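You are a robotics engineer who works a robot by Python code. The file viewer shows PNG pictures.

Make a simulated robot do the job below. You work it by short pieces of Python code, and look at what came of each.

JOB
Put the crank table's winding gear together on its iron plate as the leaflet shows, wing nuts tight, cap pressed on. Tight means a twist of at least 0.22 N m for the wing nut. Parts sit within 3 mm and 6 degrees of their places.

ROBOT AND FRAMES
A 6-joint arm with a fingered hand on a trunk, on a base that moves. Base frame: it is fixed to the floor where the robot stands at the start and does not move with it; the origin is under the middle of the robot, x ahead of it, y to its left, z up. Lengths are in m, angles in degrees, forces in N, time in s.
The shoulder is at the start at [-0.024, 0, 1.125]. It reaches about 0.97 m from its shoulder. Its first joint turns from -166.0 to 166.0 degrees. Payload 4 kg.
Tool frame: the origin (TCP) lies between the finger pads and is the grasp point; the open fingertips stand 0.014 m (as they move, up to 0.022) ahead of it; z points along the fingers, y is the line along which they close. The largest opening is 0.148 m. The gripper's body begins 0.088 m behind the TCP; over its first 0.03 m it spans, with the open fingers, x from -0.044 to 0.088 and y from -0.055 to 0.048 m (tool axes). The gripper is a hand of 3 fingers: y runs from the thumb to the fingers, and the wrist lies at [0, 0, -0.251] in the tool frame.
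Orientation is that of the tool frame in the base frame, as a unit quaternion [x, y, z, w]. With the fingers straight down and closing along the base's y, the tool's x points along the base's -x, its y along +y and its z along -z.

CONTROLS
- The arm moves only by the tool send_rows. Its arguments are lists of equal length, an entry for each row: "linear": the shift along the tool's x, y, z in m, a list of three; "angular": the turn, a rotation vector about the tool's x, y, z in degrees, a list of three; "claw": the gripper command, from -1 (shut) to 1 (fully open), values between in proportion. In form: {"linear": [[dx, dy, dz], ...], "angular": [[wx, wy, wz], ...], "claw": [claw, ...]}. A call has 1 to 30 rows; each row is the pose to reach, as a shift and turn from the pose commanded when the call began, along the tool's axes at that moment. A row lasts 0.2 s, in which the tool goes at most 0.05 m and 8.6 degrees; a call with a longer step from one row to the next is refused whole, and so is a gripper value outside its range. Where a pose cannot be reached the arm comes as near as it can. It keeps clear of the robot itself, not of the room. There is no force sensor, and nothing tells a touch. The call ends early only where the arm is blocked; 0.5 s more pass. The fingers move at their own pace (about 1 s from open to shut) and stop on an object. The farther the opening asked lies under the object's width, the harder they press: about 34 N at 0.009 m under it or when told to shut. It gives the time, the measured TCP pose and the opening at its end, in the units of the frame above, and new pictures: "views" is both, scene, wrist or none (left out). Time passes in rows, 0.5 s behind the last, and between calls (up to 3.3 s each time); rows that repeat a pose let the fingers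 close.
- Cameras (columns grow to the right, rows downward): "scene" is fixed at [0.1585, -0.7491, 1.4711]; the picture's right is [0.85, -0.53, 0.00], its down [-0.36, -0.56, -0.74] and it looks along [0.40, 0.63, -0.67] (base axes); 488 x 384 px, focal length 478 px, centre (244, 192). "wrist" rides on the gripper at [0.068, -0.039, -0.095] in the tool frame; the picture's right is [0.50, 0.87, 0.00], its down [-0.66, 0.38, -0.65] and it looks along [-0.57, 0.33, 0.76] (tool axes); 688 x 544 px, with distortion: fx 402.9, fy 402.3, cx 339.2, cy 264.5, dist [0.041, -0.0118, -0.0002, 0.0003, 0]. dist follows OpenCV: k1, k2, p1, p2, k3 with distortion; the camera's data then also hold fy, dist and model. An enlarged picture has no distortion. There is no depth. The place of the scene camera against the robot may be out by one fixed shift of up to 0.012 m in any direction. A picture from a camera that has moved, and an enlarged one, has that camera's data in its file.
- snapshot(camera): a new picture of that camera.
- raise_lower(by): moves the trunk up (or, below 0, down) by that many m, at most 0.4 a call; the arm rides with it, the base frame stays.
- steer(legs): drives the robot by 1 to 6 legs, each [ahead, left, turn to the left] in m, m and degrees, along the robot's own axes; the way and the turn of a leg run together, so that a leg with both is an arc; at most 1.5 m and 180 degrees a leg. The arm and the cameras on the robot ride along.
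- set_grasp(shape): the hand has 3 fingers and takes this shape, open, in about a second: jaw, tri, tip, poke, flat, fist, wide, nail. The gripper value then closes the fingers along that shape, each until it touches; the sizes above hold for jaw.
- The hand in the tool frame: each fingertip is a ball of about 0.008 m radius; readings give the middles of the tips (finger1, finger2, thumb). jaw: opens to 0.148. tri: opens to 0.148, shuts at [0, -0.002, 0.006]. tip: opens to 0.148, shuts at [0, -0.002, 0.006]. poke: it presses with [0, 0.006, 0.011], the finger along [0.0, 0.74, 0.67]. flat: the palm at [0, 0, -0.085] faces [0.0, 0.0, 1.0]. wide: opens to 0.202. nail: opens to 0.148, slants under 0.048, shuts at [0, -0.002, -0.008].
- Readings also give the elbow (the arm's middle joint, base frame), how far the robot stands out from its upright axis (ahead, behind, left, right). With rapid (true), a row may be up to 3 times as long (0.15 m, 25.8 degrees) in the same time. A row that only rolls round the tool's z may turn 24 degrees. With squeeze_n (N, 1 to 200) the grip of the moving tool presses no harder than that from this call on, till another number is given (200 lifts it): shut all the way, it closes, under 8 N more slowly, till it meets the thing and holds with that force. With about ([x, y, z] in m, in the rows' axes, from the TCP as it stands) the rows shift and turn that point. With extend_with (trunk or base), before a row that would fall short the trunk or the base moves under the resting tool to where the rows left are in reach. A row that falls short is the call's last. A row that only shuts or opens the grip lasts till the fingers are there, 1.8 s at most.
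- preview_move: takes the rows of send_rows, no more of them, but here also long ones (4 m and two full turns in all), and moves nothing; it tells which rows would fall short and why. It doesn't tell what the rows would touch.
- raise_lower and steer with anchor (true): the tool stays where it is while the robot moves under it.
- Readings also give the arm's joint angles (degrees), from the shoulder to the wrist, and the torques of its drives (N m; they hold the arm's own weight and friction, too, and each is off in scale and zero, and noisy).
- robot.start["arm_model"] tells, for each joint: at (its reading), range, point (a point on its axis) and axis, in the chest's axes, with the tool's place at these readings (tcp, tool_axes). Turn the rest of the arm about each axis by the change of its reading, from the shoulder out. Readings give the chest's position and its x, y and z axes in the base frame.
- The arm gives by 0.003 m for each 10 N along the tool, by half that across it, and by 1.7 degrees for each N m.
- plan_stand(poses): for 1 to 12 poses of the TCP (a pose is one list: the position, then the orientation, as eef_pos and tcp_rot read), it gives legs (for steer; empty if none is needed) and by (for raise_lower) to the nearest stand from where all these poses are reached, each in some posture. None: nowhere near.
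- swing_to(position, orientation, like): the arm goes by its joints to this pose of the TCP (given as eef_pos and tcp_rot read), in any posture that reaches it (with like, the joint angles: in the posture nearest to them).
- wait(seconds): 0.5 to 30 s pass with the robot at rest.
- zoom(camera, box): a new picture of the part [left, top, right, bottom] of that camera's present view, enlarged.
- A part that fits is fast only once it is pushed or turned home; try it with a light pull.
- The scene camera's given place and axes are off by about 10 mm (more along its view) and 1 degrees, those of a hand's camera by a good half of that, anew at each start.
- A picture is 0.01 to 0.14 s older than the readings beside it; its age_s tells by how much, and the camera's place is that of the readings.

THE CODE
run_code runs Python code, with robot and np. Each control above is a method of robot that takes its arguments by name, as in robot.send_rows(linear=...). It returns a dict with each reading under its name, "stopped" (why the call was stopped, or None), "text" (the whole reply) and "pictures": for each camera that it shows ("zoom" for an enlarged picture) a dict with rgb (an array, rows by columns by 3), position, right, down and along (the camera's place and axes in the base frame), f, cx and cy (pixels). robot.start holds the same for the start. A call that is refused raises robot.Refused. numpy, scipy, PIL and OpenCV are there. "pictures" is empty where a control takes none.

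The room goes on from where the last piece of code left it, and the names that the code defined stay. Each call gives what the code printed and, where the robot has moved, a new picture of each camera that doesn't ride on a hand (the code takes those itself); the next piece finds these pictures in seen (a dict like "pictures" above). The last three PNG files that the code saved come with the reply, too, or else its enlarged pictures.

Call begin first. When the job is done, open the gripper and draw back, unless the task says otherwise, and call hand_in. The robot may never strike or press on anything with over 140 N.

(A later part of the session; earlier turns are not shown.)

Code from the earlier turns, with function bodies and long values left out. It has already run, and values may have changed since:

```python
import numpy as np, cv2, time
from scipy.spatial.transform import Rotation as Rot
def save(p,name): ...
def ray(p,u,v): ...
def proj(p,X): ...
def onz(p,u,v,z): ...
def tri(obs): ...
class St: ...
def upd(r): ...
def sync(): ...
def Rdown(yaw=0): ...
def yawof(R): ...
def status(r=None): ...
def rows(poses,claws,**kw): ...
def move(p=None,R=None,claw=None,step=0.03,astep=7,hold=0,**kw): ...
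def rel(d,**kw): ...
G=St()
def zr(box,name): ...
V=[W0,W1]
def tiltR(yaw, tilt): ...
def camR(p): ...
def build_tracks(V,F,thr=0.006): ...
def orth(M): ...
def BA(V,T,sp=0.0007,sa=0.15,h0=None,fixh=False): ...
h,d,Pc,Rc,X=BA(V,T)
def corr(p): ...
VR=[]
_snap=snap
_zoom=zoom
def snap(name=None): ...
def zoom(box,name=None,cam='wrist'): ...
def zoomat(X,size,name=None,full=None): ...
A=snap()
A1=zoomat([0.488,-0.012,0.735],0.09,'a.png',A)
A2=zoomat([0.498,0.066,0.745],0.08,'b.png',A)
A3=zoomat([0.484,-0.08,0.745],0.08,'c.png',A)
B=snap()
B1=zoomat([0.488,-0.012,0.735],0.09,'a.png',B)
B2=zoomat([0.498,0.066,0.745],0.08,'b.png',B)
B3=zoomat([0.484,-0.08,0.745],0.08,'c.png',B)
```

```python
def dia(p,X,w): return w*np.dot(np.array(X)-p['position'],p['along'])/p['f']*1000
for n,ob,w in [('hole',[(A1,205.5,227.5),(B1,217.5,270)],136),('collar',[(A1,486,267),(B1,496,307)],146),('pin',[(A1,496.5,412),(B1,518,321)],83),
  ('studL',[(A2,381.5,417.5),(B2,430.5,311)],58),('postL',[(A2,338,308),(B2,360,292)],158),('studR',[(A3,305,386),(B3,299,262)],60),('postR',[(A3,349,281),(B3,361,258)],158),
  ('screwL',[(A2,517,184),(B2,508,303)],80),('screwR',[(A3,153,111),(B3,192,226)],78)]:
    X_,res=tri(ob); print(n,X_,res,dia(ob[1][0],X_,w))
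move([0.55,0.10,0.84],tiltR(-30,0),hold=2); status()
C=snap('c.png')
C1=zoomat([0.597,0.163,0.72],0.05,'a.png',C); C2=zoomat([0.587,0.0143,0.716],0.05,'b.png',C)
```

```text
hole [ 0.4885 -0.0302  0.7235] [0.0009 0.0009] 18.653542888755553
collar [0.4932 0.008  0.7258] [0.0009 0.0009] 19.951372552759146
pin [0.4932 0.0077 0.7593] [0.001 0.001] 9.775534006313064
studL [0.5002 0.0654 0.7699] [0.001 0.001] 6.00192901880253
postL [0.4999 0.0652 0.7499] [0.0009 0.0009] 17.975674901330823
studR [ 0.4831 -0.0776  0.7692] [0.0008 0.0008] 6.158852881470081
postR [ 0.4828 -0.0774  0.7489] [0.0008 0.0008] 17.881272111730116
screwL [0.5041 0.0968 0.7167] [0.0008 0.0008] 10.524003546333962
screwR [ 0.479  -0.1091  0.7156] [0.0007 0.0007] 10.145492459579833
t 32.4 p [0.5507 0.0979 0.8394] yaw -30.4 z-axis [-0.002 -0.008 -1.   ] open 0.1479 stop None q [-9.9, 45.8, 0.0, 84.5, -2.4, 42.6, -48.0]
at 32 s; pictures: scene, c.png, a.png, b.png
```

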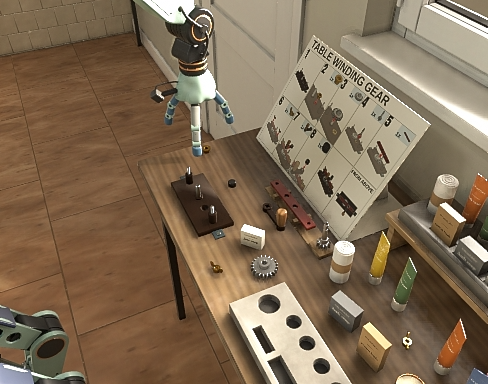

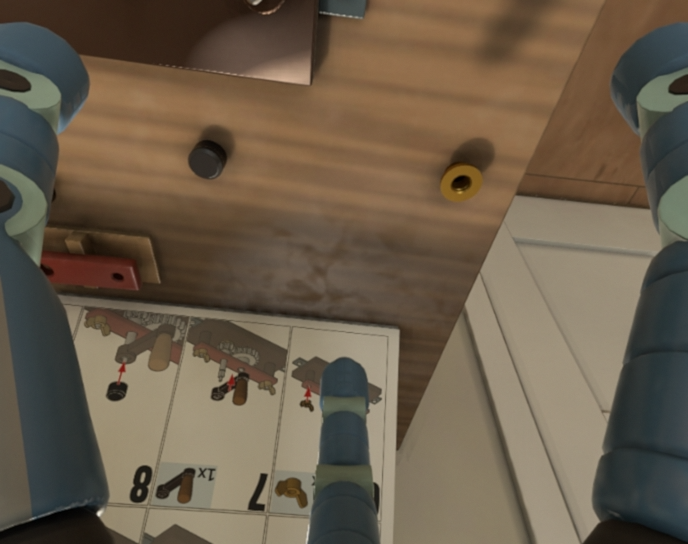

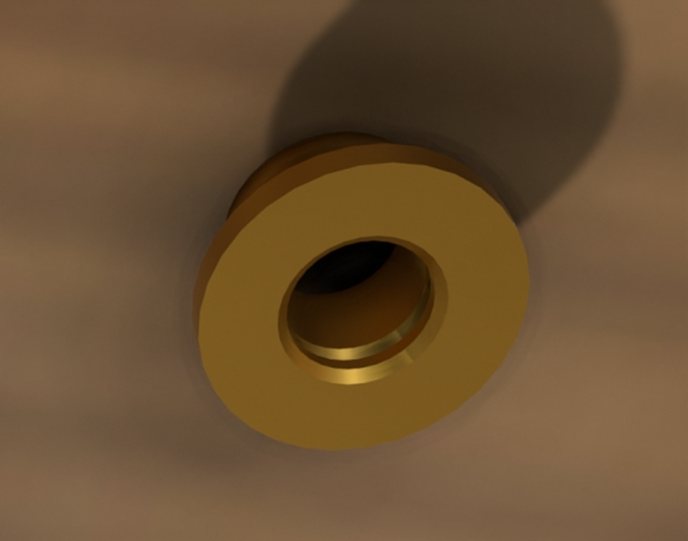

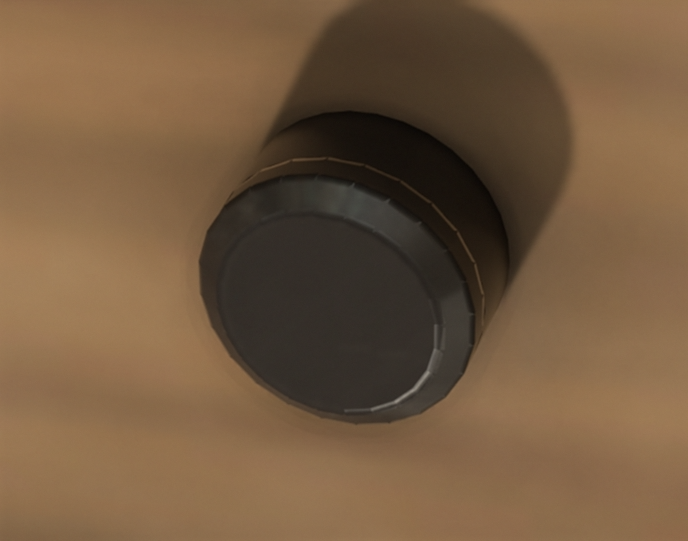

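```python
move([0.45,-0.05,0.92],Rdown(0)); 
ims=[];ims2=[]
def clawfor(op): return float(np.clip(2*op/0.148-1,-1,1))
for sh in ['jaw','tip','nail']:
    r=upd(robot.set_grasp(shape=sh)); G.claw=1
    r=move(claw=clawfor(0.022),hold=2); print(sh,r['opening'],r['fingertips'])
    ims.append(snap()['rgb']); ims2.append(zoom([130,40,250,190],cam='scene')['rgb'])
save(np.hstack(ims),'a.png'); save(np.hstack(ims2),'b.png'); status()
```

```text
jaw 0.0218 [[0.0159, 0.0089, 0.0054], [-0.0165, 0.0088, 0.0065], [-0.0004, -0.0196, 0.0057]]
tip 0.0221 [[0.0158, 0.0084, 0.0063], [-0.0162, 0.0094, 0.0063], [-0.0002, -0.0189, 0.0059]]
nail 0.0211 [[0.0148, 0.0088, -0.0083], [-0.0169, 0.0098, -0.0076], [-0.0006, -0.0194, -0.0084]]
t 46.1 p [ 0.4496 -0.0501  0.9203] yaw -0.3 z-axis [-0.    -0.002 -1.   ] open 0.0211 stop None q [6.3, 25.2, 0.0, 109.4, 1.4, 38.1, -97.0]
at 46 s; pictures: scene, b.png
```

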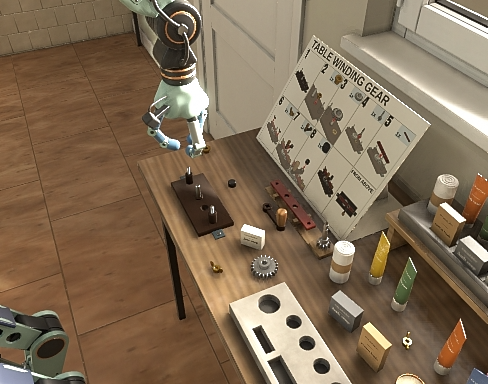

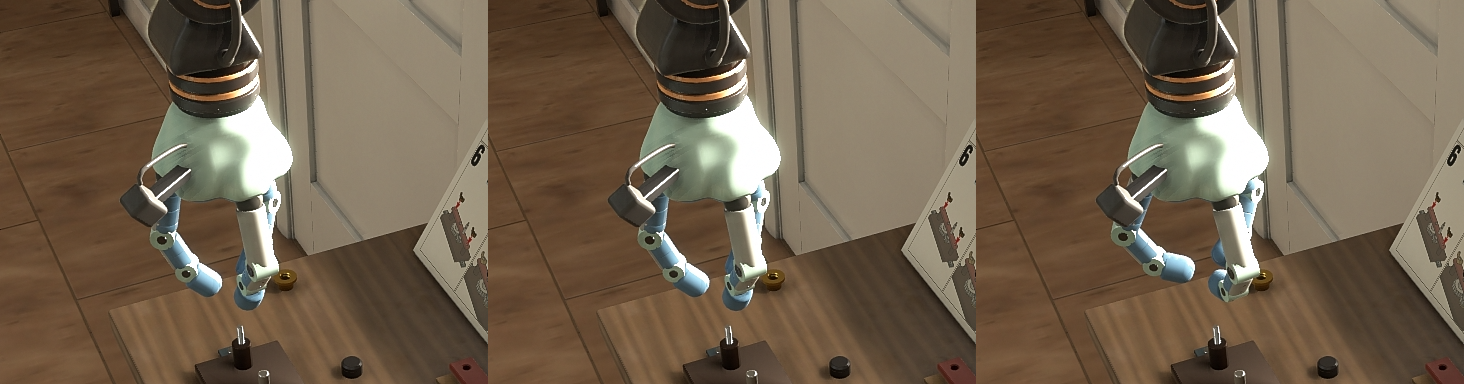

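View /workdir/runs/start0/a.png

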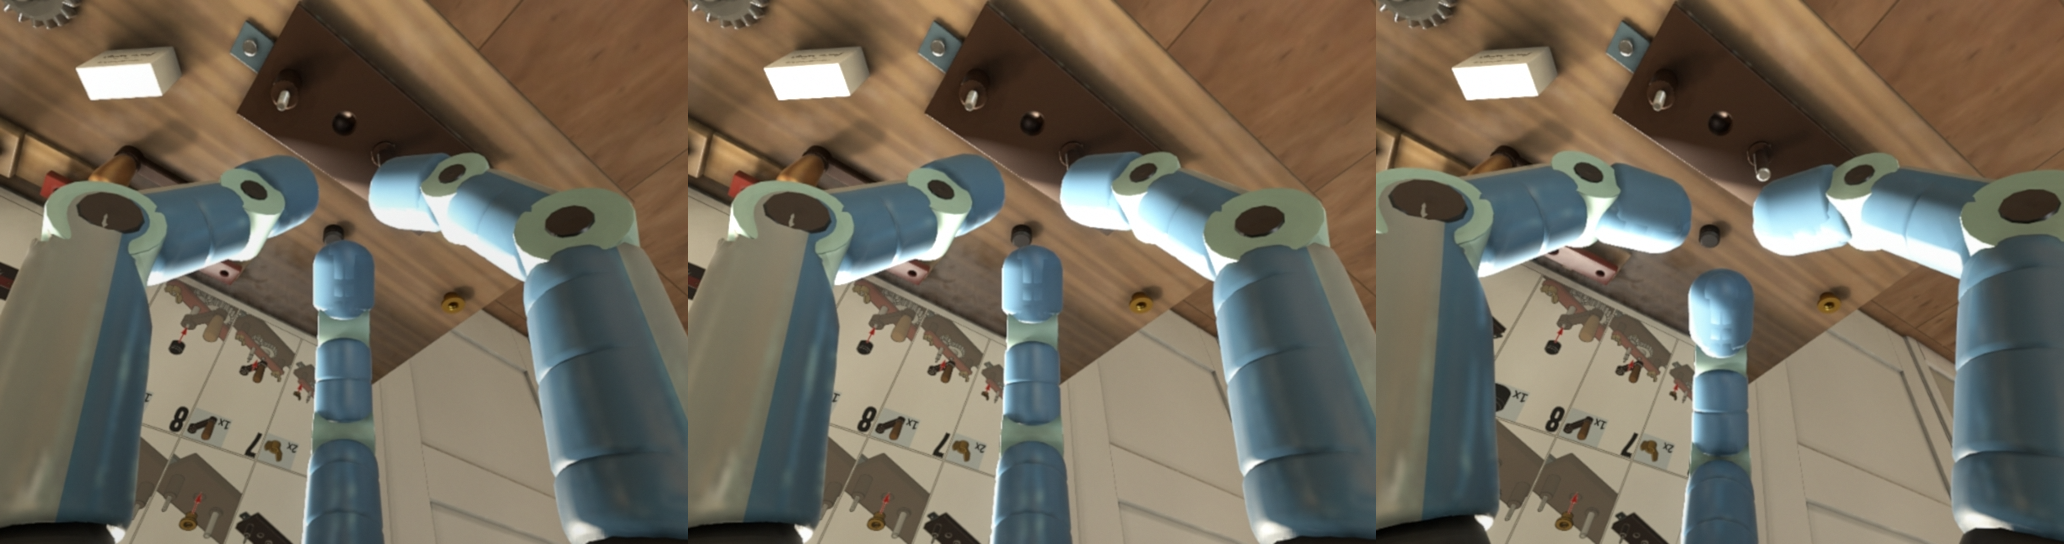

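```python
# nominal camera in tool frame
allv=V+[A,B,C]
Ps=[];Rs=[]
for v in allv:
    P_,R_=v['raw'] if 'raw' in v else (v['position'],orth(camR(v)))
    Ps.append(v['tR'].inv().apply(P_-v['tp'])); Rs.append(v['tR'].inv()*Rot.from_matrix(R_))
Ps=np.array(Ps); Rn=Rot.concatenate(Rs).mean(); print(Ps.mean(0),Ps.std(0),Rn.as_matrix().T, np.degrees((Rn.inv()*Rot.concatenate(Rs)).as_rotvec()).std(0))
G.cP=Ps.mean(0)+Rn.apply(G.h[:3]); G.cRm=(Rn*Rot.from_rotvec(G.h[3:])).as_matrix()
print(G.cP,G.cRm.T)
def intool(p):
    q=dict(p); q['position']=G.cP; q['right'],q['down'],q['along']=G.cRm.T; return q
TC=intool(A)
def onplane(p,u,v,n,c):
    o,d=ray(p,u,v); n=np.array(n,float); return o+d*(c-o@n)/(d@n)
for nm,pts in [('jaw thumb',[(254,188),(110,213)]),('nail thumb',[(1587-1376,174),(1421-1376,200)])]:
    print(nm,[onplane(TC,u,v,[1,0,0],0.0095) for u,v in pts])
n1=np.array([0.5,-0.866,0]); e1=np.array([0.866,0.5,0])
for nm,pts in [('jaw f1',[(447,174),(577,220)]),('nail f1',[(1856-1376,174),(2030-1376,204)])]:
    print(nm,[(lambda X:(X@e1,X[2]))(onplane(TC,u,v,n1,0.0095)) for u,v in pts])
print(proj(TC,[[0.0159,0.0089,0.0054],[-0.0165,0.0088,0.0065],[-0.0004,-0.0196,0.0057],[0,0,0]]))
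```

```text
[ 0.0675 -0.0399 -0.0945] [0.0011 0.0006 0.001 ] [[ 0.5002  0.8659  0.0002]
 [-0.6547  0.3783 -0.6544]
 [-0.5667  0.3272  0.7562]] [0.0883 0.0844 0.0895]
[ 0.0607 -0.036  -0.0961] [[ 0.4992  0.8663  0.0166]
 [-0.651   0.3876 -0.6527]
 [-0.5718  0.315   0.7575]]
jaw thumb [array([ 0.0095, -0.0305, -0.015 ]), array([ 0.0095, -0.0507, -0.0409])]
nail thumb [array([ 0.0095, -0.04  , -0.0175]), array([ 0.0095, -0.0587, -0.0437])]
jaw f1 [(np.float64(0.03221009475714109), np.float64(-0.009361107371482769)), (np.float64(0.04836144896540656), np.float64(-0.040119071360837456))]
nail f1 [(np.float64(0.03857803225129698), np.float64(-0.015313389695929991)), (np.float64(0.05787874593584311), np.float64(-0.042799120368666024))]
[[402.2439 196.3104]
 [345.0227 266.3105]
 [288.8748 194.5011]
 [347.5779 233.012 ]]
at 46 s; pictures: none, as the robot has not moved
```

```python
lib3=r'''
from scipy.ndimage import map_coordinates, gaussian_filter
from scipy.optimize import least_squares
def circ(c,r,th,n=(0,0,1)):
    n=np.array(n,float); n/=np.linalg.norm(n); a=np.array([1.,0,0]); a=a-n*(a@n); a/=np.linalg.norm(a); b=np.cross(n,a)
    return np.array(c)+r*(np.outer(np.cos(th),a)+np.outer(np.sin(th),b))
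def edges(p,uv,nrm,w,sig=1.2,minc=2.0):
    key='_s%g'%sig
    if key not in p: p[key]=gaussian_filter(p['rgb'].astype(np.float32),(sig,sig,0))
    im=p[key]; s=np.arange(-w,w+0.01,0.5); P=uv[:,None]+nrm[:,None]*s[None,:,None]
    prof=np.stack([map_coordinates(im[...,k],[P[...,1],P[...,0]],order=1,mode='nearest') for k in range(3)],-1)
    g=np.linalg.norm(np.gradient(prof,0.5,axis=1),axis=-1); k=g.argmax(1); i=np.arange(len(uv))
    H,W=im.shape[:2]
    ok=(k>0)&(k<len(s)-1)&(g[i,k]>minc)&(uv[:,0]>w)&(uv[:,0]<W-w)&(uv[:,1]>w)&(uv[:,1]<H-w); k=np.clip(k,1,len(s)-2)
    a,b,c=g[i,k-1],g[i,k],g[i,k+1]; off=s[k]+0.5*0.5*(a-c)/np.minimum(a-2*b+c,-1e-6)
    return uv+nrm*off[:,None],ok
def fitmodel(model,x0,ws=(14,8,4,3),minc=1.0,verbose=True,prior=None):
    """model(x)-> list of (pic, Nx3 curve points, Nx3 points a little further along the curve)"""
    x=np.array(x0,float)
    for w in ws:
        obs=[]
        for p,Q,Q2 in model(x):
            uv=proj(p,Q); t=proj(p,Q2)-uv; t/=np.linalg.norm(t,axis=1,keepdims=True); n=np.c_[t[:,1],-t[:,0]]
            e,ok=edges(p,uv,n,w,minc=minc); obs.append((e,n,ok))
        def f(x):
            r=np.concatenate([((proj(p,Q)-e)*n).sum(1)[ok] for (p,Q,_),(e,n,ok) in zip(model(x),obs)])
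            return r if prior is None else np.r_[r,prior(x)]
        s=least_squares(f,x,loss='cauchy',f_scale=max(0.7,w/6),x_scale=1e-3,diff_step=None); x=s.x
    r=f(x)
    if verbose: print('  n',len(r),'inl',int((abs(r)<1).sum()),'med %.2f'%np.median(abs(r)))
    return x
TH=np.linspace(0,2*np.pi,90,endpoint=False)
def C3(p,c,r,th=TH,n=(0,0,1)): return (p,circ(c,r,th,n),circ(c,r,th+0.01,n))
def L3(p,a,b,k=20):
    a=np.array(a,float);b=np.array(b,float);t=np.linspace(0,1,k)[:,None]
    return (p,a+(b-a)*t,a+(b-a)*(t+0.01))
def arc(p,c,half=80,near=True,k=45):
    d=np.array(p['position'])-np.array(c); a=np.arctan2(d[1],d[0])+(0 if near else np.pi)
    return a+np.radians(np.linspace(-half,half,k))
def sil(p,a,b,r,k=15):
    a=np.array(a,float);b=np.array(b,float); ax=(b-a)/np.linalg.norm(b-a); v=np.array(p['position'])-a; v=v-ax*(v@ax); D=np.linalg.norm(v); v/=D; s=np.cross(ax,v); c=r/D
    return [L3(p,a+r*(c*v+sg*np.sqrt(1-c*c)*s),b+r*(c*v+sg*np.sqrt(1-c*c)*s),k) for sg in (1,-1)]
def draw(p,curves,name=None,gain=1.0,col=(0,255,0)):
    im=np.clip(255*(p['rgb']/255.)**(1/gain),0,255).astype(np.uint8).copy()
    for cv in curves:
        if cv[0]['rgb'] is not p['rgb']: continue
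        for u,v in np.atleast_2d(proj(p,cv[1])):
            if abs(u)<5000 and abs(v)<5000: cv2.circle(im,(int(round(u*8)),int(round(v*8))),6,col,-1,cv2.LINE_AA,3)
    if name: save(im,name)
    return im
'''
open('lib3.py','w').write(lib3); exec(lib3)
upd(robot.set_grasp(shape='jaw')); G.claw=1
ZT=0.711
move([0.56,0.163,0.80],Rdown(-36.8),claw=1,hold=2); status()
D=snap('c.png'); D1=zoomat([0.597,0.163,0.72],0.05,'a.png',D)
```

```text
t 49.5 p [0.5596 0.1605 0.7983] yaw -37.0 z-axis [-0.002  0.001 -1.   ] open 0.1468 stop None q [-15.3, 53.2, 0.0, 76.7, -2.9, 43.0, -35.7]
at 50 s; pictures: scene, c.png, a.png
```

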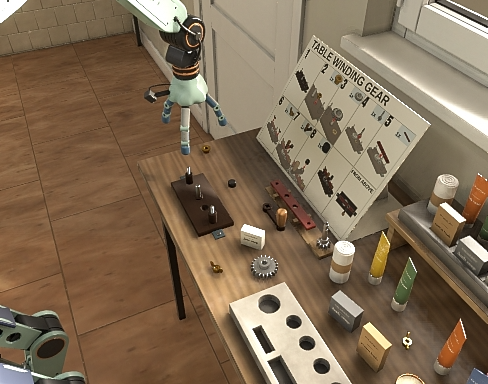

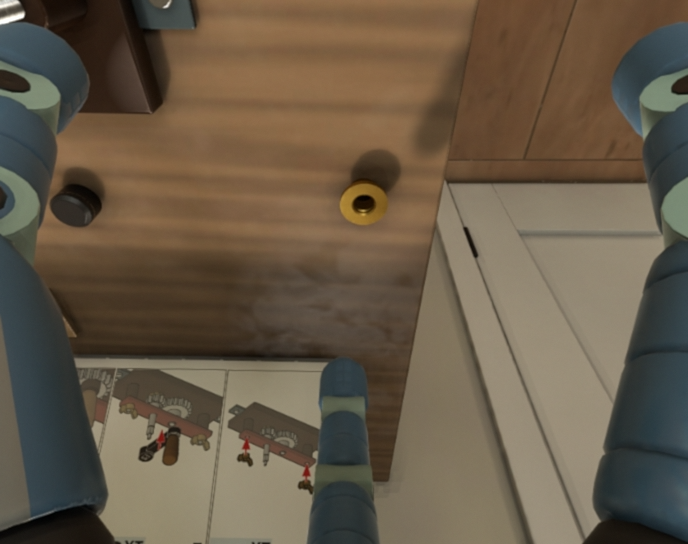

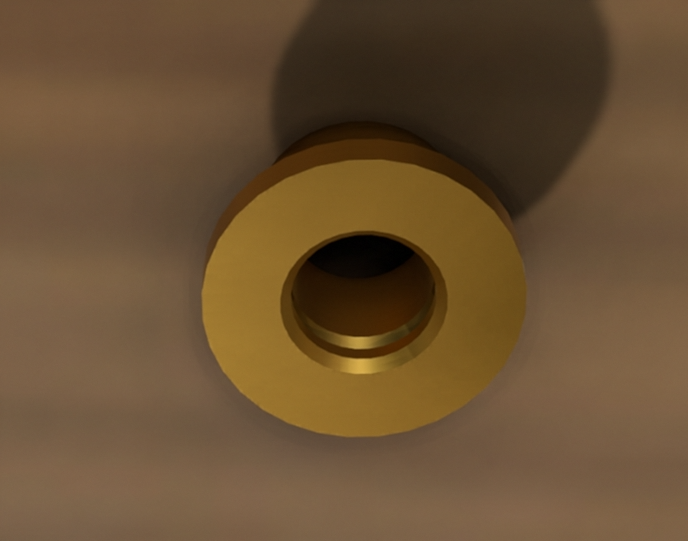

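```python
print(tri([(D1,364,298),(C1,364,306),(VR[5],479,338)]))
def mb(x,p=D1):
    c=np.array([x[0],x[1],0.7245])
    return [C3(p,c,x[2]),C3(p,c,x[3]),C3(p,c-[0,0,x[4]],x[2],arc(p,c,60)),C3(p,c-[0,0,x[5]],0.008,arc(p,c,35))]
X0=onz(D1,364,298,0.7245)
x=fitmodel(mb,[X0[0],X0[1],0.012,0.006,0.003,0.013],ws=(8,5,3)); print(x); draw(D1,mb(x),'a.png')
def swing(p,R,like=None):
    kw={} if like is None else dict(like=like)
    r=upd(robot.swing_to(position=[float(a) for a in p],orientation=R.as_quat().tolist(),**kw))
    if r['stopped']: print('STOPPED',r['stopped']); sync()
    else: G.cp=np.array(p,float); G.cR=R
    return r
swing([0.595,0.163,0.80],Rdown(-36.8),like=G.last['joint angles']); status()
upd(robot.wait(seconds=1)); status()
E=snap(); E1=zoomat([0.597,0.163,0.72],0.05,'b.png',E)
```

```text
(array([0.5989, 0.1644, 0.7212]), array([0.    , 0.0005, 0.0005]))
  n 254 inl 241 med 0.18
[0.5973 0.1643 0.0117 0.006  0.0055 0.0123]
t 50.4 p [0.5955 0.1626 0.8   ] yaw -37.0 z-axis [-0.004  0.001 -1.   ] open 0.1468 stop None q [-14.6, 58.0, 0.0, 65.6, -2.4, 49.4, -36.9]
t 51.4 p [0.5954 0.1628 0.8   ] yaw -37.0 z-axis [-0.002  0.001 -1.   ] open 0.1468 stop None q [-14.6, 57.9, 0.0, 65.8, -2.5, 49.1, -36.9]
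at 51 s; pictures: scene, a.png, b.png
```

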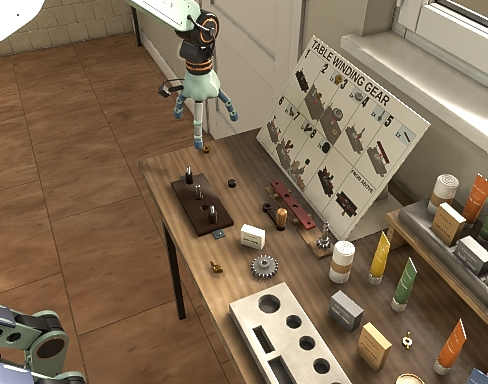

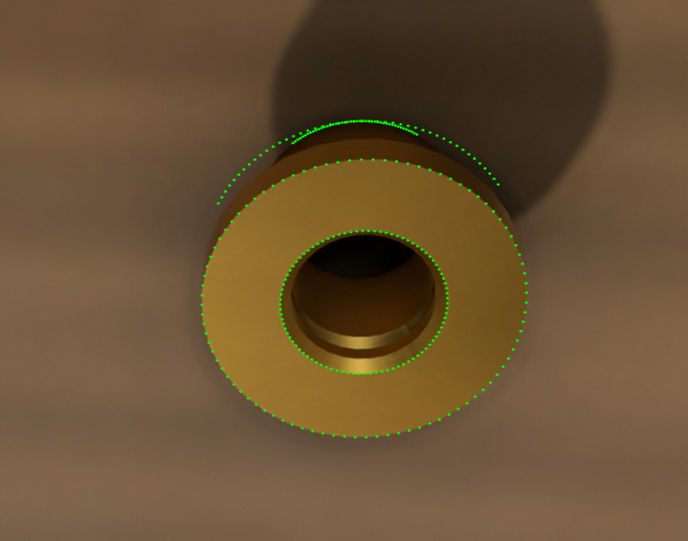

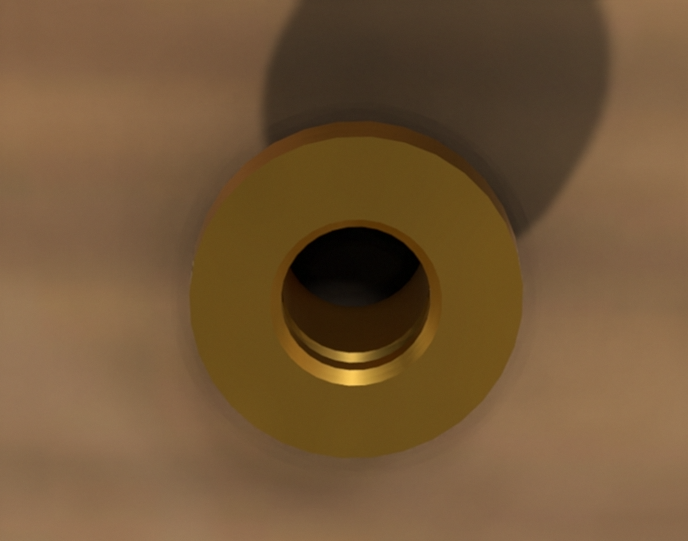

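```python
def snap(name=None):
    p=corr(_snap(name)); p['cp']=G.cp.copy(); p['cR']=G.cR; return p
def zoom(box,name=None,cam='wrist'):
    p=_zoom(box,name,cam); p=corr(p) if cam=='wrist' else p; p['cp']=G.cp.copy(); p['cR']=G.cR; return p
def bycmd(p):
    q=dict(p); q['position']=p['cp']+p['cR'].apply(G.cP); q['right'],q['down'],q['along']=(p['cR'].as_matrix()@G.cRm).T; return q
def findgold(p):
    hsv=cv2.cvtColor(p['rgb'],cv2.COLOR_RGB2HSV).astype(int)
    m=((hsv[...,0]>=18)&(hsv[...,0]<30)&(hsv[...,1]>150)&(hsv[...,2]>60)).astype(np.uint8)
    m=cv2.morphologyEx(m,cv2.MORPH_OPEN,np.ones((5,5)))
    cs,_=cv2.findContours(m,cv2.RETR_EXTERNAL,cv2.CHAIN_APPROX_NONE); c=max(cs,key=cv2.contourArea)
    return cv2.fitEllipse(cv2.convexHull(c))[0]
BV=[]
for p,y in [([0.597,0.164,0.80],-36.8),([0.597,0.164,0.775],-36.8),([0.597,0.164,0.75],-36.8),([0.597,0.164,0.75],10),([0.597,0.164,0.75],50),([0.597,0.164,0.75],10),([0.597,0.164,0.75],-36.8),([0.597,0.164,0.75],-80),([0.597,0.164,0.75],-120),([0.597,0.164,0.75],-80),([0.597,0.164,0.75],-36.8)]:
    move(p,Rdown(y),claw=clawfor(0.07),hold=2); 
    z=zoomat([0.598,0.164,0.722],0.05); BV.append(z)
    X0=onz(z,*findgold(z),0.723)
    f=lambda x,z=z:[C3(z,[x[0],x[1],0.723],x[2]),C3(z,[x[0],x[1],0.723],x[2]*0.5125)]
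    x=fitmodel(f,[X0[0],X0[1],0.0118],verbose=False); z['uv']=proj(z,[x[0],x[1],0.723]); z['ang']=x[2]/np.linalg.norm(np.array([x[0],x[1],0.723])-z['position'])
    print(y,(G.p-G.cp)*1000,x*1000,onz(bycmd(z),*z['uv'],0.723)*1000,'d/r',1/z['ang'])
```

```text
-36.8 [0.7 0.4 0.6] [598.6272 164.3344  11.8374] [599.2161 164.3977 723.    ] d/r 15.7194103977009
-36.8 [ 0.5  0.7 -0.2] [600.4331 165.8019  11.911 ] [599.3239 164.4776 723.    ] d/r 13.846520506205403
-36.8 [ 0.5 -0.3  0.3] [598.8319 164.3767  11.8972] [599.3485 164.5056 723.    ] d/r 11.964167200042134
10 [ 0.8 -0.2  0.3] [598.5347 165.5584  11.934 ] [599.5925 164.7937 723.    ] d/r 11.999353342989307
50 [ 0.8 -0.2  0.4] [599.5807 165.3555  11.897 ] [599.6591 165.1546 723.    ] d/r 11.968187497170167
10 [ 0.8 -0.2  0.4] [599.6611 166.1693  12.0208] [599.514  164.7203 723.    ] d/r 12.002617052734594
-36.8 [ 0.9 -0.1  0.4] [599.8239 163.6545  11.9876] [599.0391 164.4023 723.    ] d/r 11.983487766330489
-80 [0.9 0.  0.5] [598.9401 165.4158  11.937 ] [598.6082 164.4473 723.    ] d/r 11.942801460969193
-120 [0.9 0.  0.6] [599.0316 164.2443  11.9111] [598.4417 164.7667 723.    ] d/r 11.897047136022893
-80 [ 0.5 -0.8  0.7] [598.5401 164.8113  11.8265] [598.899  165.2304 723.    ] d/r 11.939570747894603
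-36.8 [-0.8 -0.6  0.4] [599.4312 164.5205  11.9912] [599.056  165.1171 723.    ] d/r 12.015775618202895
at 69 s; pictures: scene, 115_zoom.png, 118_zoom.png, 121_zoom.png
```

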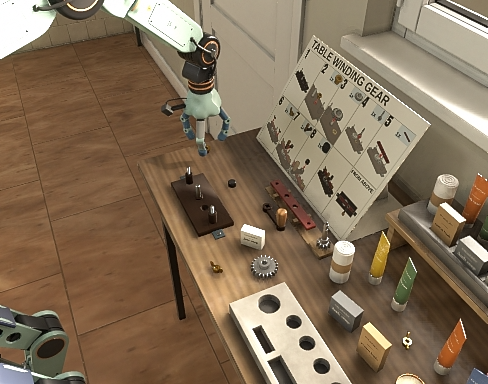

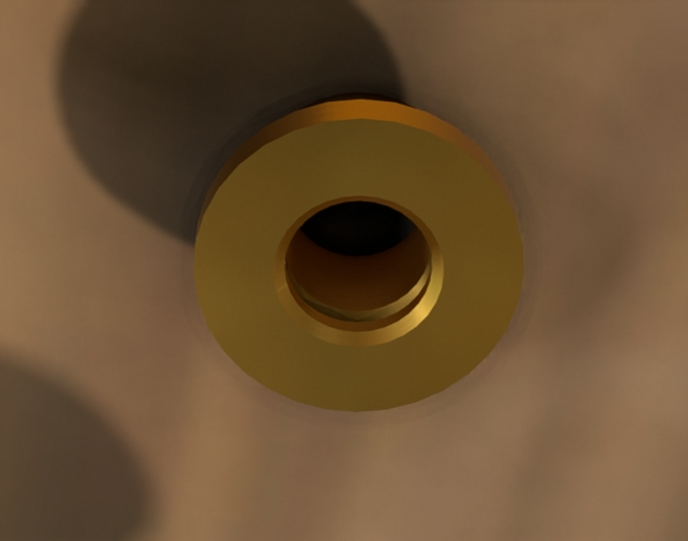

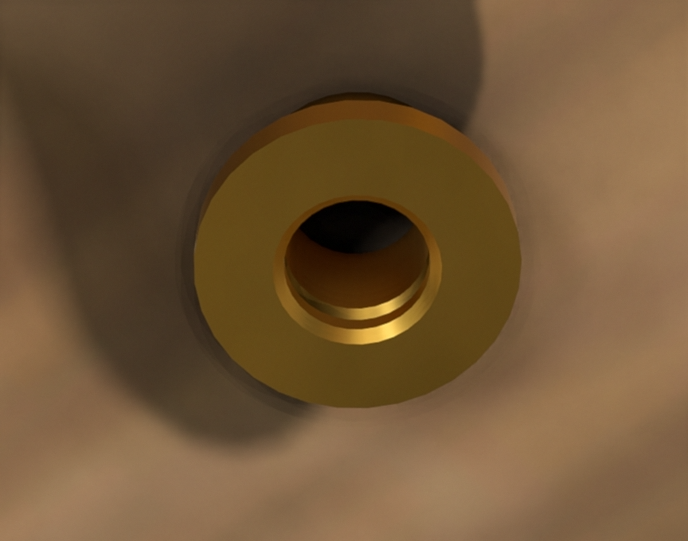

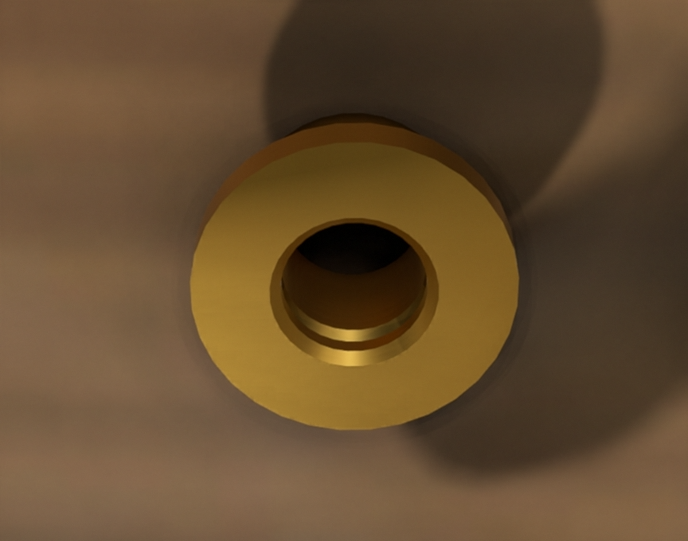

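```python
_snap2=snap; _zoom2=zoom
def snap(name=None): return bycmd(_snap2(name))
def zoom(box,name=None,cam='wrist'):
    p=_zoom2(box,name,cam); return bycmd(p) if cam=='wrist' else p
def tips(): 
    t=np.array(G.last['fingertips']); print('open',G.last['opening'],'tips r',(np.hypot(t[:,0],t[:,1])*1000).round(1),'z',(t[:,2]*1000).round(1),'mean',(t.mean(0)*1000).round(1))
move([0.5991,0.1647,0.745],Rdown(-36.8),claw=clawfor(0.04),hold=2)
move([0.5991,0.1647,0.7275],step=0.006,hold=1); status(); tips()
zoomat([0.599,0.1647,0.722],0.07,'a.png')
move(claw=-1,squeeze_n=10,hold=3); status(); tips()
H0=zoomat([0.599,0.1647,0.722],0.05,'b.png')
```

```text
t 70.8 p [0.6001 0.1646 0.7274] yaw -36.8 z-axis [ 0.  0. -1.] open 0.0398 stop None q [-14.4, 66.8, 0.0, 60.0, -2.5, 45.9, -37.2]
open 0.0398 tips r [27.7 27.3 27.7] z [6.  6.2 5.7] mean [-0.2 -0.4  6. ]
t 72.4 p [0.6001 0.1647 0.7272] yaw -36.8 z-axis [ 0.002 -0.001 -1.   ] open 0.0172 stop None q [-14.4, 66.8, 0.0, 60.0, -2.5, 45.8, -37.2]
open 0.0172 tips r [19.  16.9 13.1] z [5.5 5.  5.2] mean [0.4 1.5 5.2]
at 72 s; pictures: scene, a.png, b.png
```

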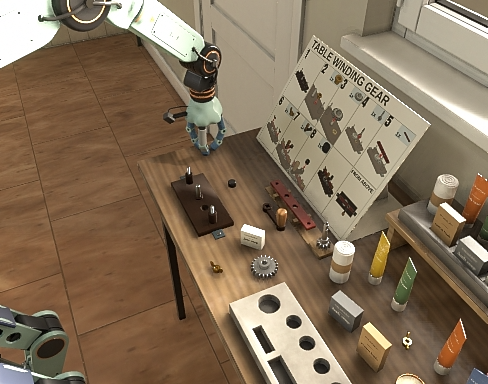

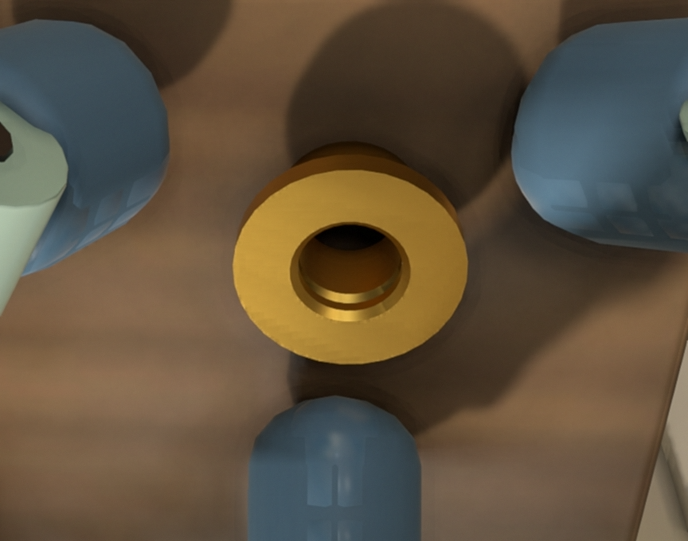

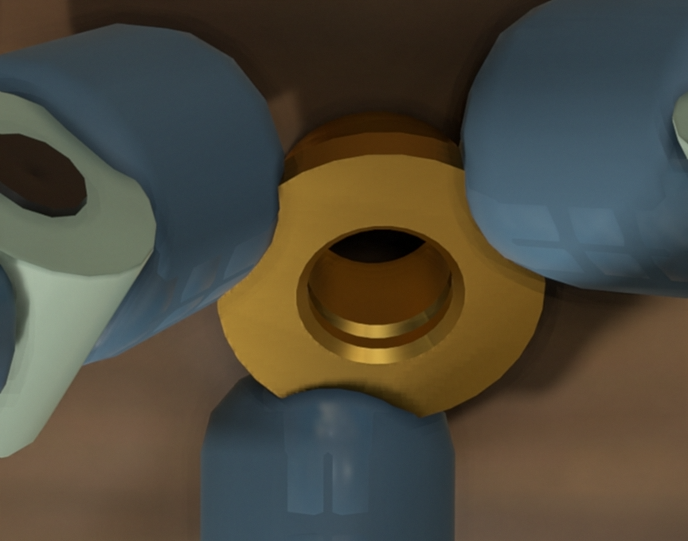

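```python
def bushm(p,x,th=TH):
    n=np.array([x[3],x[4],1.0]); n/=np.linalg.norm(n); c=np.array(x[:3])
    return [C3(p,c,0.012,TH,n),C3(p,c,0.00615,TH,n),C3(p,c-n*0.003,0.012,arc(p,c,25,k=15),n),C3(p,c-n*G.bh,0.008,arc(p,c,35,k=25),n)]
G.bh=0.0125
def fitbush(p,uv,name=None,z0=None):
    z0=z0 or p['cp'][2]-0.005
    X0=onz(p,*uv,z0); x=fitmodel(lambda x:bushm(p,x),[*X0,0,0],ws=(12,8,5,3,3))
    print('bush top',x[:3]*1000,'tilt deg',np.degrees(x[3:]),'rel tcp',(x[:3]-p['cp'])*1000)
    if name: draw(p,bushm(p,x),name)
    return x
x=fitbush(BV[-1],(355,287),z0=0.7225)
x=fitbush(H0,(381,295),'a.png')
rel([0,0,0.02],step=0.006,hold=1); tips()
H1=zoomat(G.cp+[0,0,-0.005],0.05); x=fitbush(H1,(381,295),'b.png')
zoom([170,110,250,175],'c.png',cam='scene');
```

```text
n 202 inl 198 med 0.32
bush top [599.5009 164.5147 722.8855] tilt deg [0.0002 0.0036] rel tcp [  2.5009   0.5147 -27.1145]
  n 189 inl 172 med 0.31
bush top [600.4593 167.1486 723.645 ] tilt deg [0.824  1.3642] rel tcp [ 1.3593  2.4486 -3.855 ]
open 0.0176 tips r [19.1 17.1 13. ] z [7.3 5.1 5.3] mean [0.9 1.9 5.9]
  n 180 inl 166 med 0.33
bush top [599.9462 167.6327 743.8841] tilt deg [-0.7889  1.9998] rel tcp [ 0.8462  2.9327 -3.6159]
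at 74 s; pictures: scene, a.png, b.png, c.png
```

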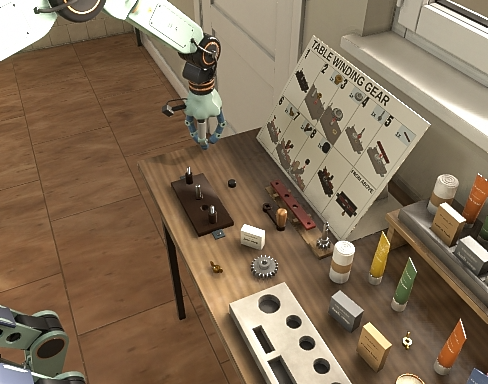

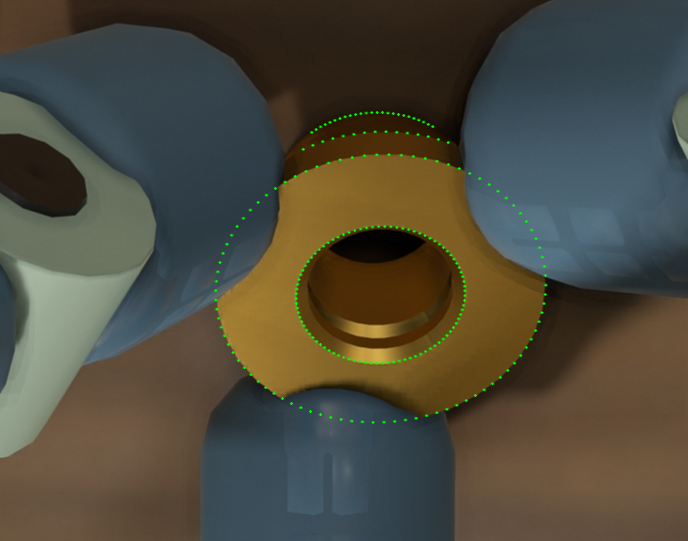

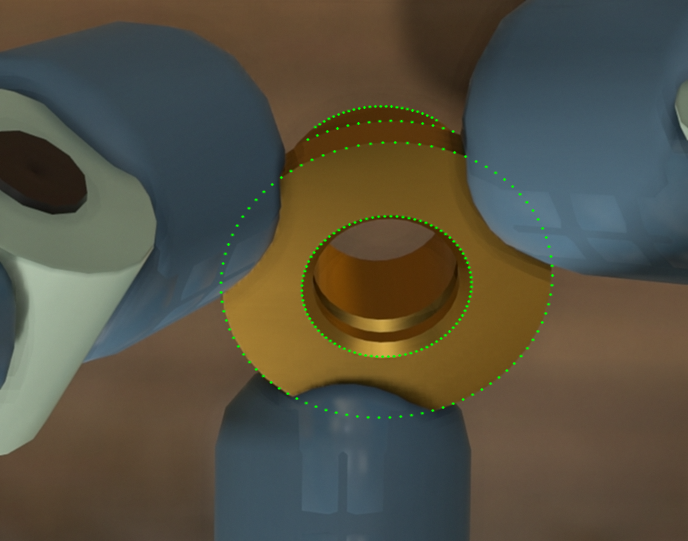

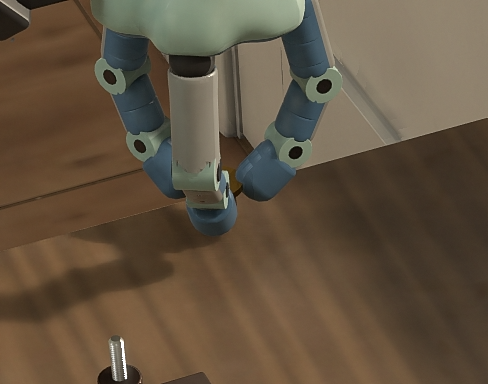

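```python
move([0.599,0.1647,0.81],step=0.015); move([0.4885,-0.033,0.81],step=0.02,hold=2); tips()
P1=snap('c.png')
H2=zoomat(G.cp+[0,0,-0.005],0.05,full=P1); xb=fitbush(H2,(381,295),'a.png')
Q1=zoomat([0.4885,-0.031,0.723],0.05,'b.png',P1)
```

```text
open 0.0172 tips r [19.1 16.8 13.8] z [5.9 4.7 5.9] mean [0.9 1.6 5.5]
  n 180 inl 158 med 0.36
bush top [489.5886 -30.5586 806.2703] tilt deg [0.5963 0.0863] rel tcp [ 1.0886  2.4414 -3.7297]
at 78 s; pictures: scene, c.png, a.png, b.png
```

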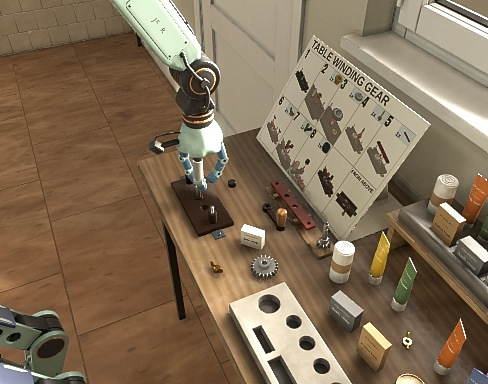

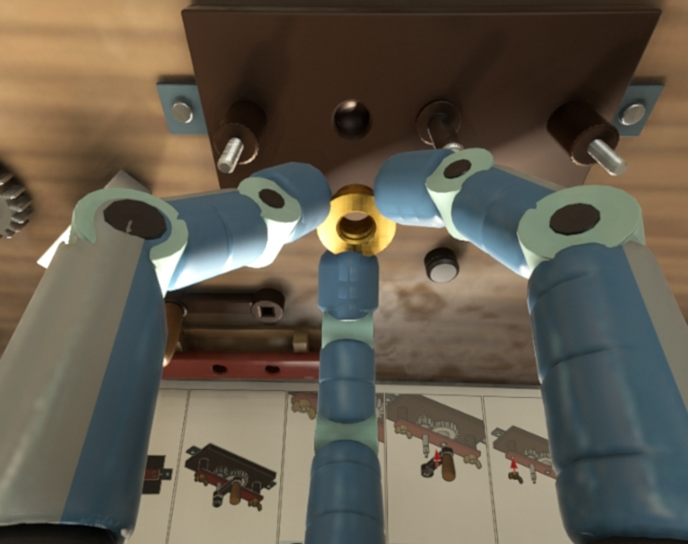

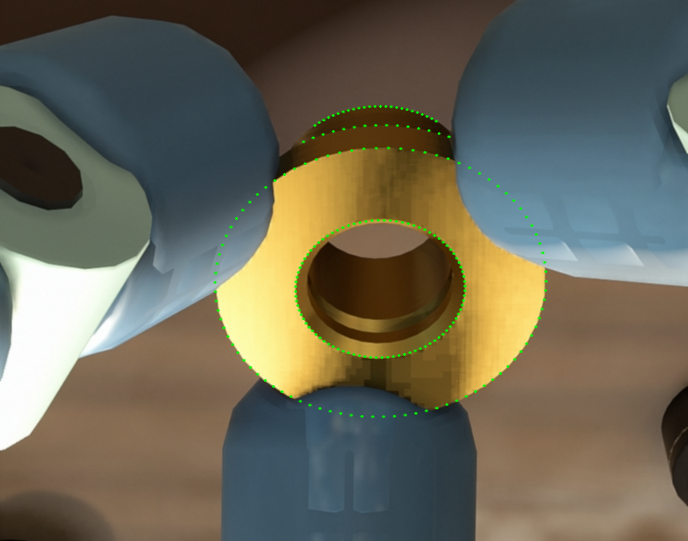

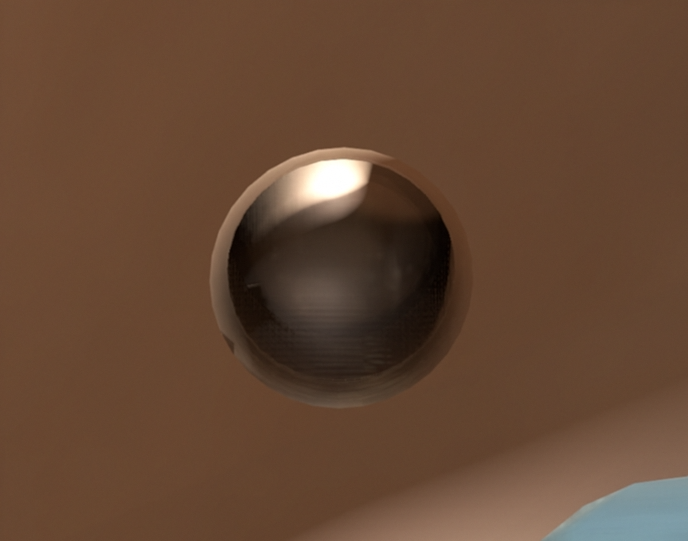

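```python
ZP=0.7228
def fithole(p,X0,name=None,th=TH):
    f=lambda x:[C3(p,[x[0],x[1],ZP],x[2],th)]
    x=fitmodel(f,[X0[0],X0[1],0.0094],ws=(6,4,3),minc=0.5); print('hole',x*1000)
    if name: draw(p,f(x),name,gain=1.5)
    return x
xh=fithole(Q1,onz(Q1,341,278,ZP),'a.png')
off=xb[:3]-G.cp
move([xh[0]-off[0],xh[1]-off[1],0.765],step=0.012,hold=2)
P2=snap('c.png'); Q2=zoomat([xh[0],xh[1],ZP],0.05,full=P2); xh2=fithole(Q2,xh,'b.png')
H3=zoomat(G.cp+[0,0,-0.005],0.05,full=P2); xb=fitbush(H3,(381,290))
```

```text
n 86 inl 82 med 0.22
hole [489.3317 -31.1675   9.5314]
  n 39 inl 26 med 0.55
hole [489.352  -30.9176   9.2091]
  n 175 inl 147 med 0.40
bush top [489.4679 -31.274  761.2822] tilt deg [0.6943 0.1706] rel tcp [ 1.2247  2.3349 -3.7178]
at 80 s; pictures: scene, a.png, c.png, b.png
```

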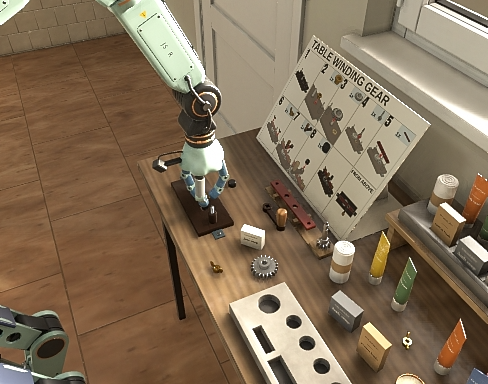

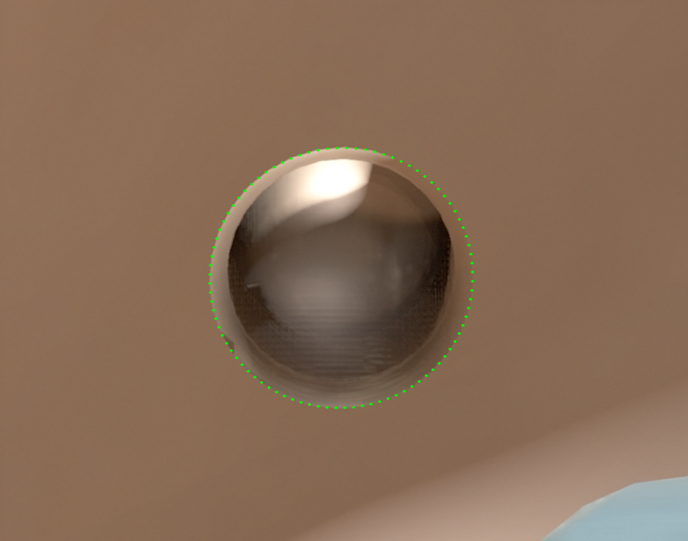

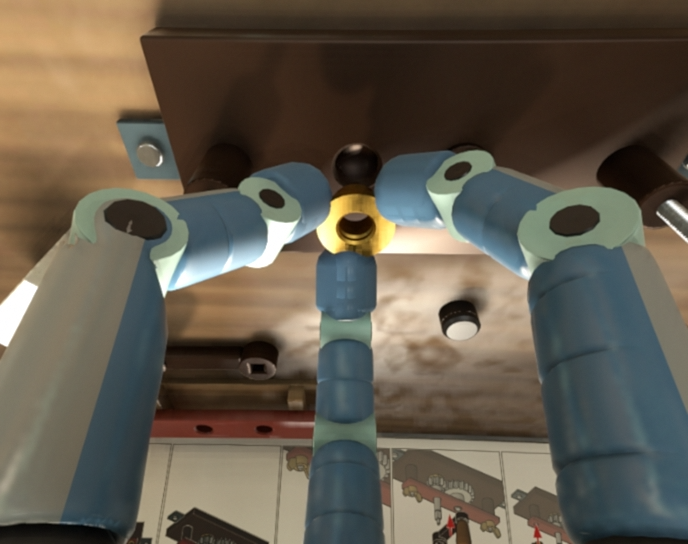

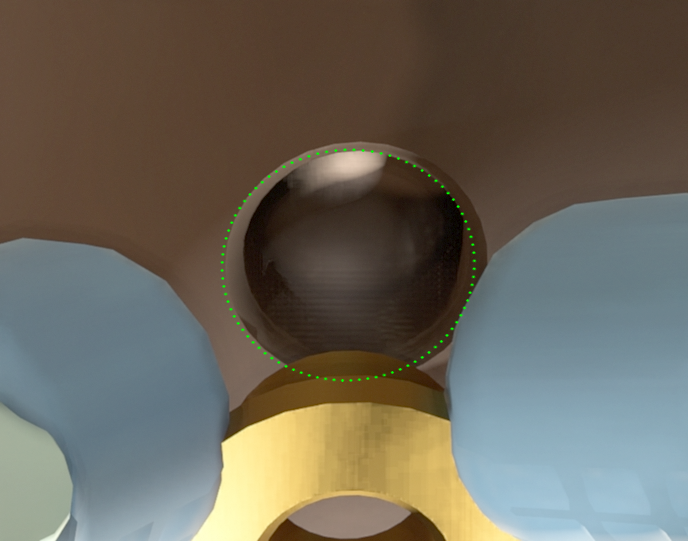

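```python
def fithole(p,X0,name=None,half=110):
    f=lambda x:[C3(p,[x[0],x[1],ZP],0.00953,arc(p,[x[0],x[1],ZP],half))]
    x=fitmodel(f,[X0[0],X0[1]],ws=(4,3,3),minc=0.3); print('hole',x*1000)
    if name: draw(p,f(x),name,gain=1.5)
    return x
xh2=fithole(Q2,onz(Q2,356,261,ZP),'a.png')
off=xb[:3]-G.cp
move([xh2[0]-off[0],xh2[1]-off[1],0.7415],step=0.006,hold=2); tips()
H4=zoomat(G.cp+[0,0,-0.008],0.05); xb=fitbush(H4,proj(H4,G.cp+off),'b.png',z0=G.cp[2]+off[2]); xh3=fithole(H4,xh2,'c.png',half=45)
```

```text
n 40 inl 38 med 0.21
hole [489.1679 -30.3027]
open 0.0176 tips r [17.7 17.5 13.8] z [4.8 5.6 5.9] mean [0.3 1.3 5.4]
  n 177 inl 149 med 0.36
bush top [489.1872 -30.5395 738.0307] tilt deg [ 0.9744 -0.4831] rel tcp [ 1.244   2.0981 -3.4693]
  n 36 inl 28 med 0.44
hole [489.1628 -30.8735]
at 81 s; pictures: scene, a.png, b.png, c.png
```

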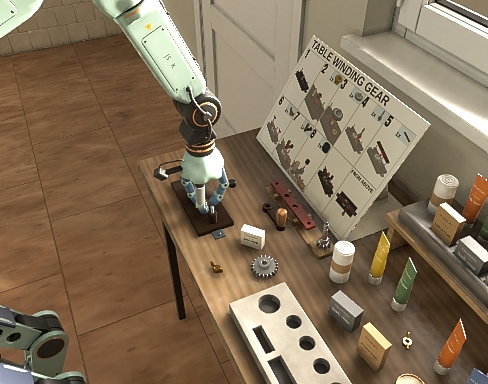

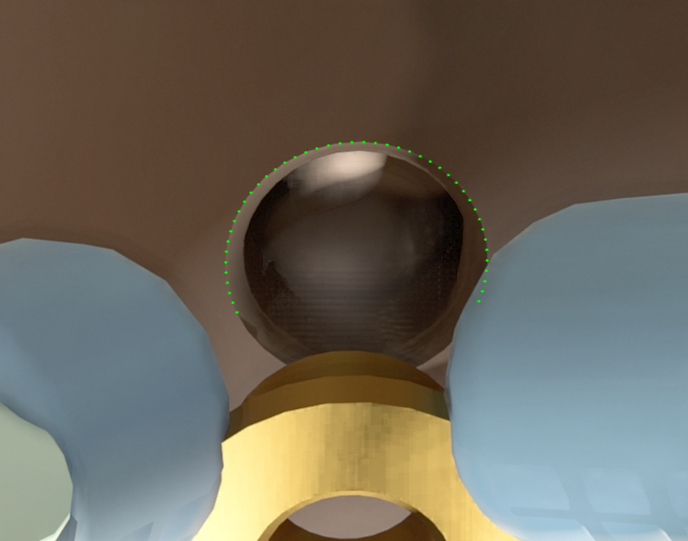

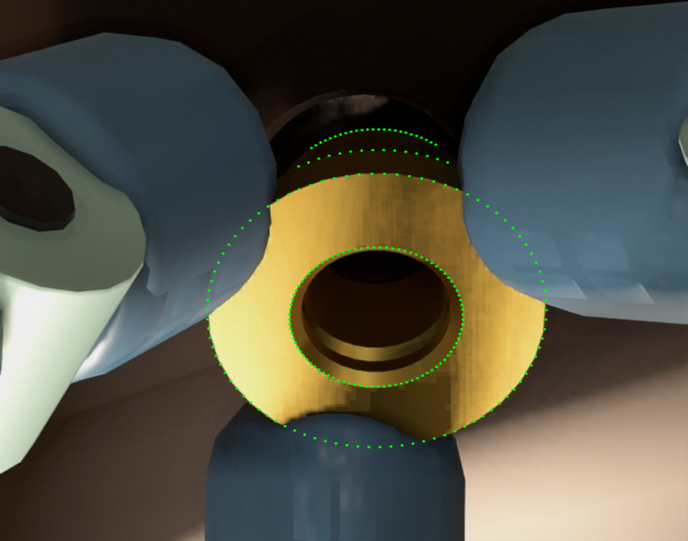

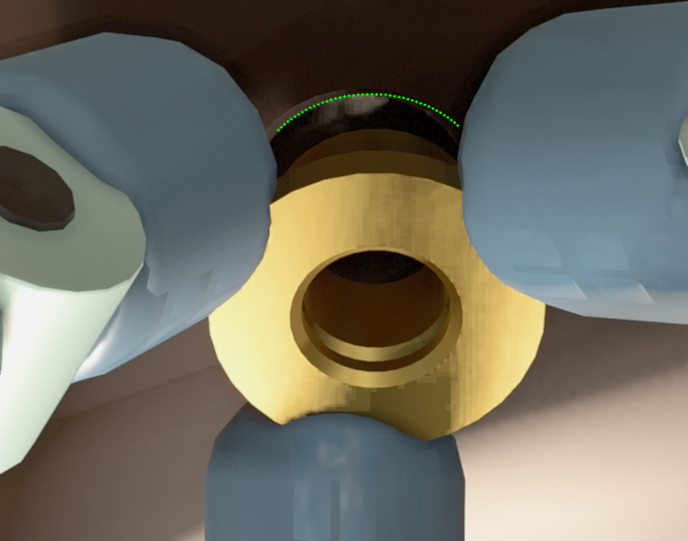

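```python
rel([-0.0002,-0.0004,-0.002],hold=1)
move([G.cp[0],G.cp[1],0.7355],step=0.002,hold=2); status(); tips()
H5=zoomat(G.cp+[0,0,-0.008],0.05); xb=fitbush(H5,proj(H5,G.cp+off),'a.png',z0=G.cp[2]+off[2])
move(claw=clawfor(0.032),hold=2); tips()
H6=zoomat(G.cp+[0,0,-0.008],0.05,'b.png')
```

```text
t 82.2 p [ 0.4869 -0.0325  0.7385] yaw -36.8 z-axis [ 0.002 -0.001 -1.   ] open 0.0184 stop None q [3.6, 50.9, 0.0, 97.8, 1.2, 23.9, -57.9]
open 0.0184 tips r [18.9 17.5 14.7] z [4.8 5.6 4.9] mean [-0.   1.6  5.1]
  n 174 inl 109 med 0.65
bush top [488.3221 -30.6377 733.2941] tilt deg [ 2.9171 -0.8257] rel tcp [ 0.5789  2.3998 -2.2059]
open 0.0302 tips r [15.4 16.3 16.3] z [1.3 1.6 2.5] mean [-0.  -0.3  1.8]
at 84 s; pictures: scene, a.png, b.png
```

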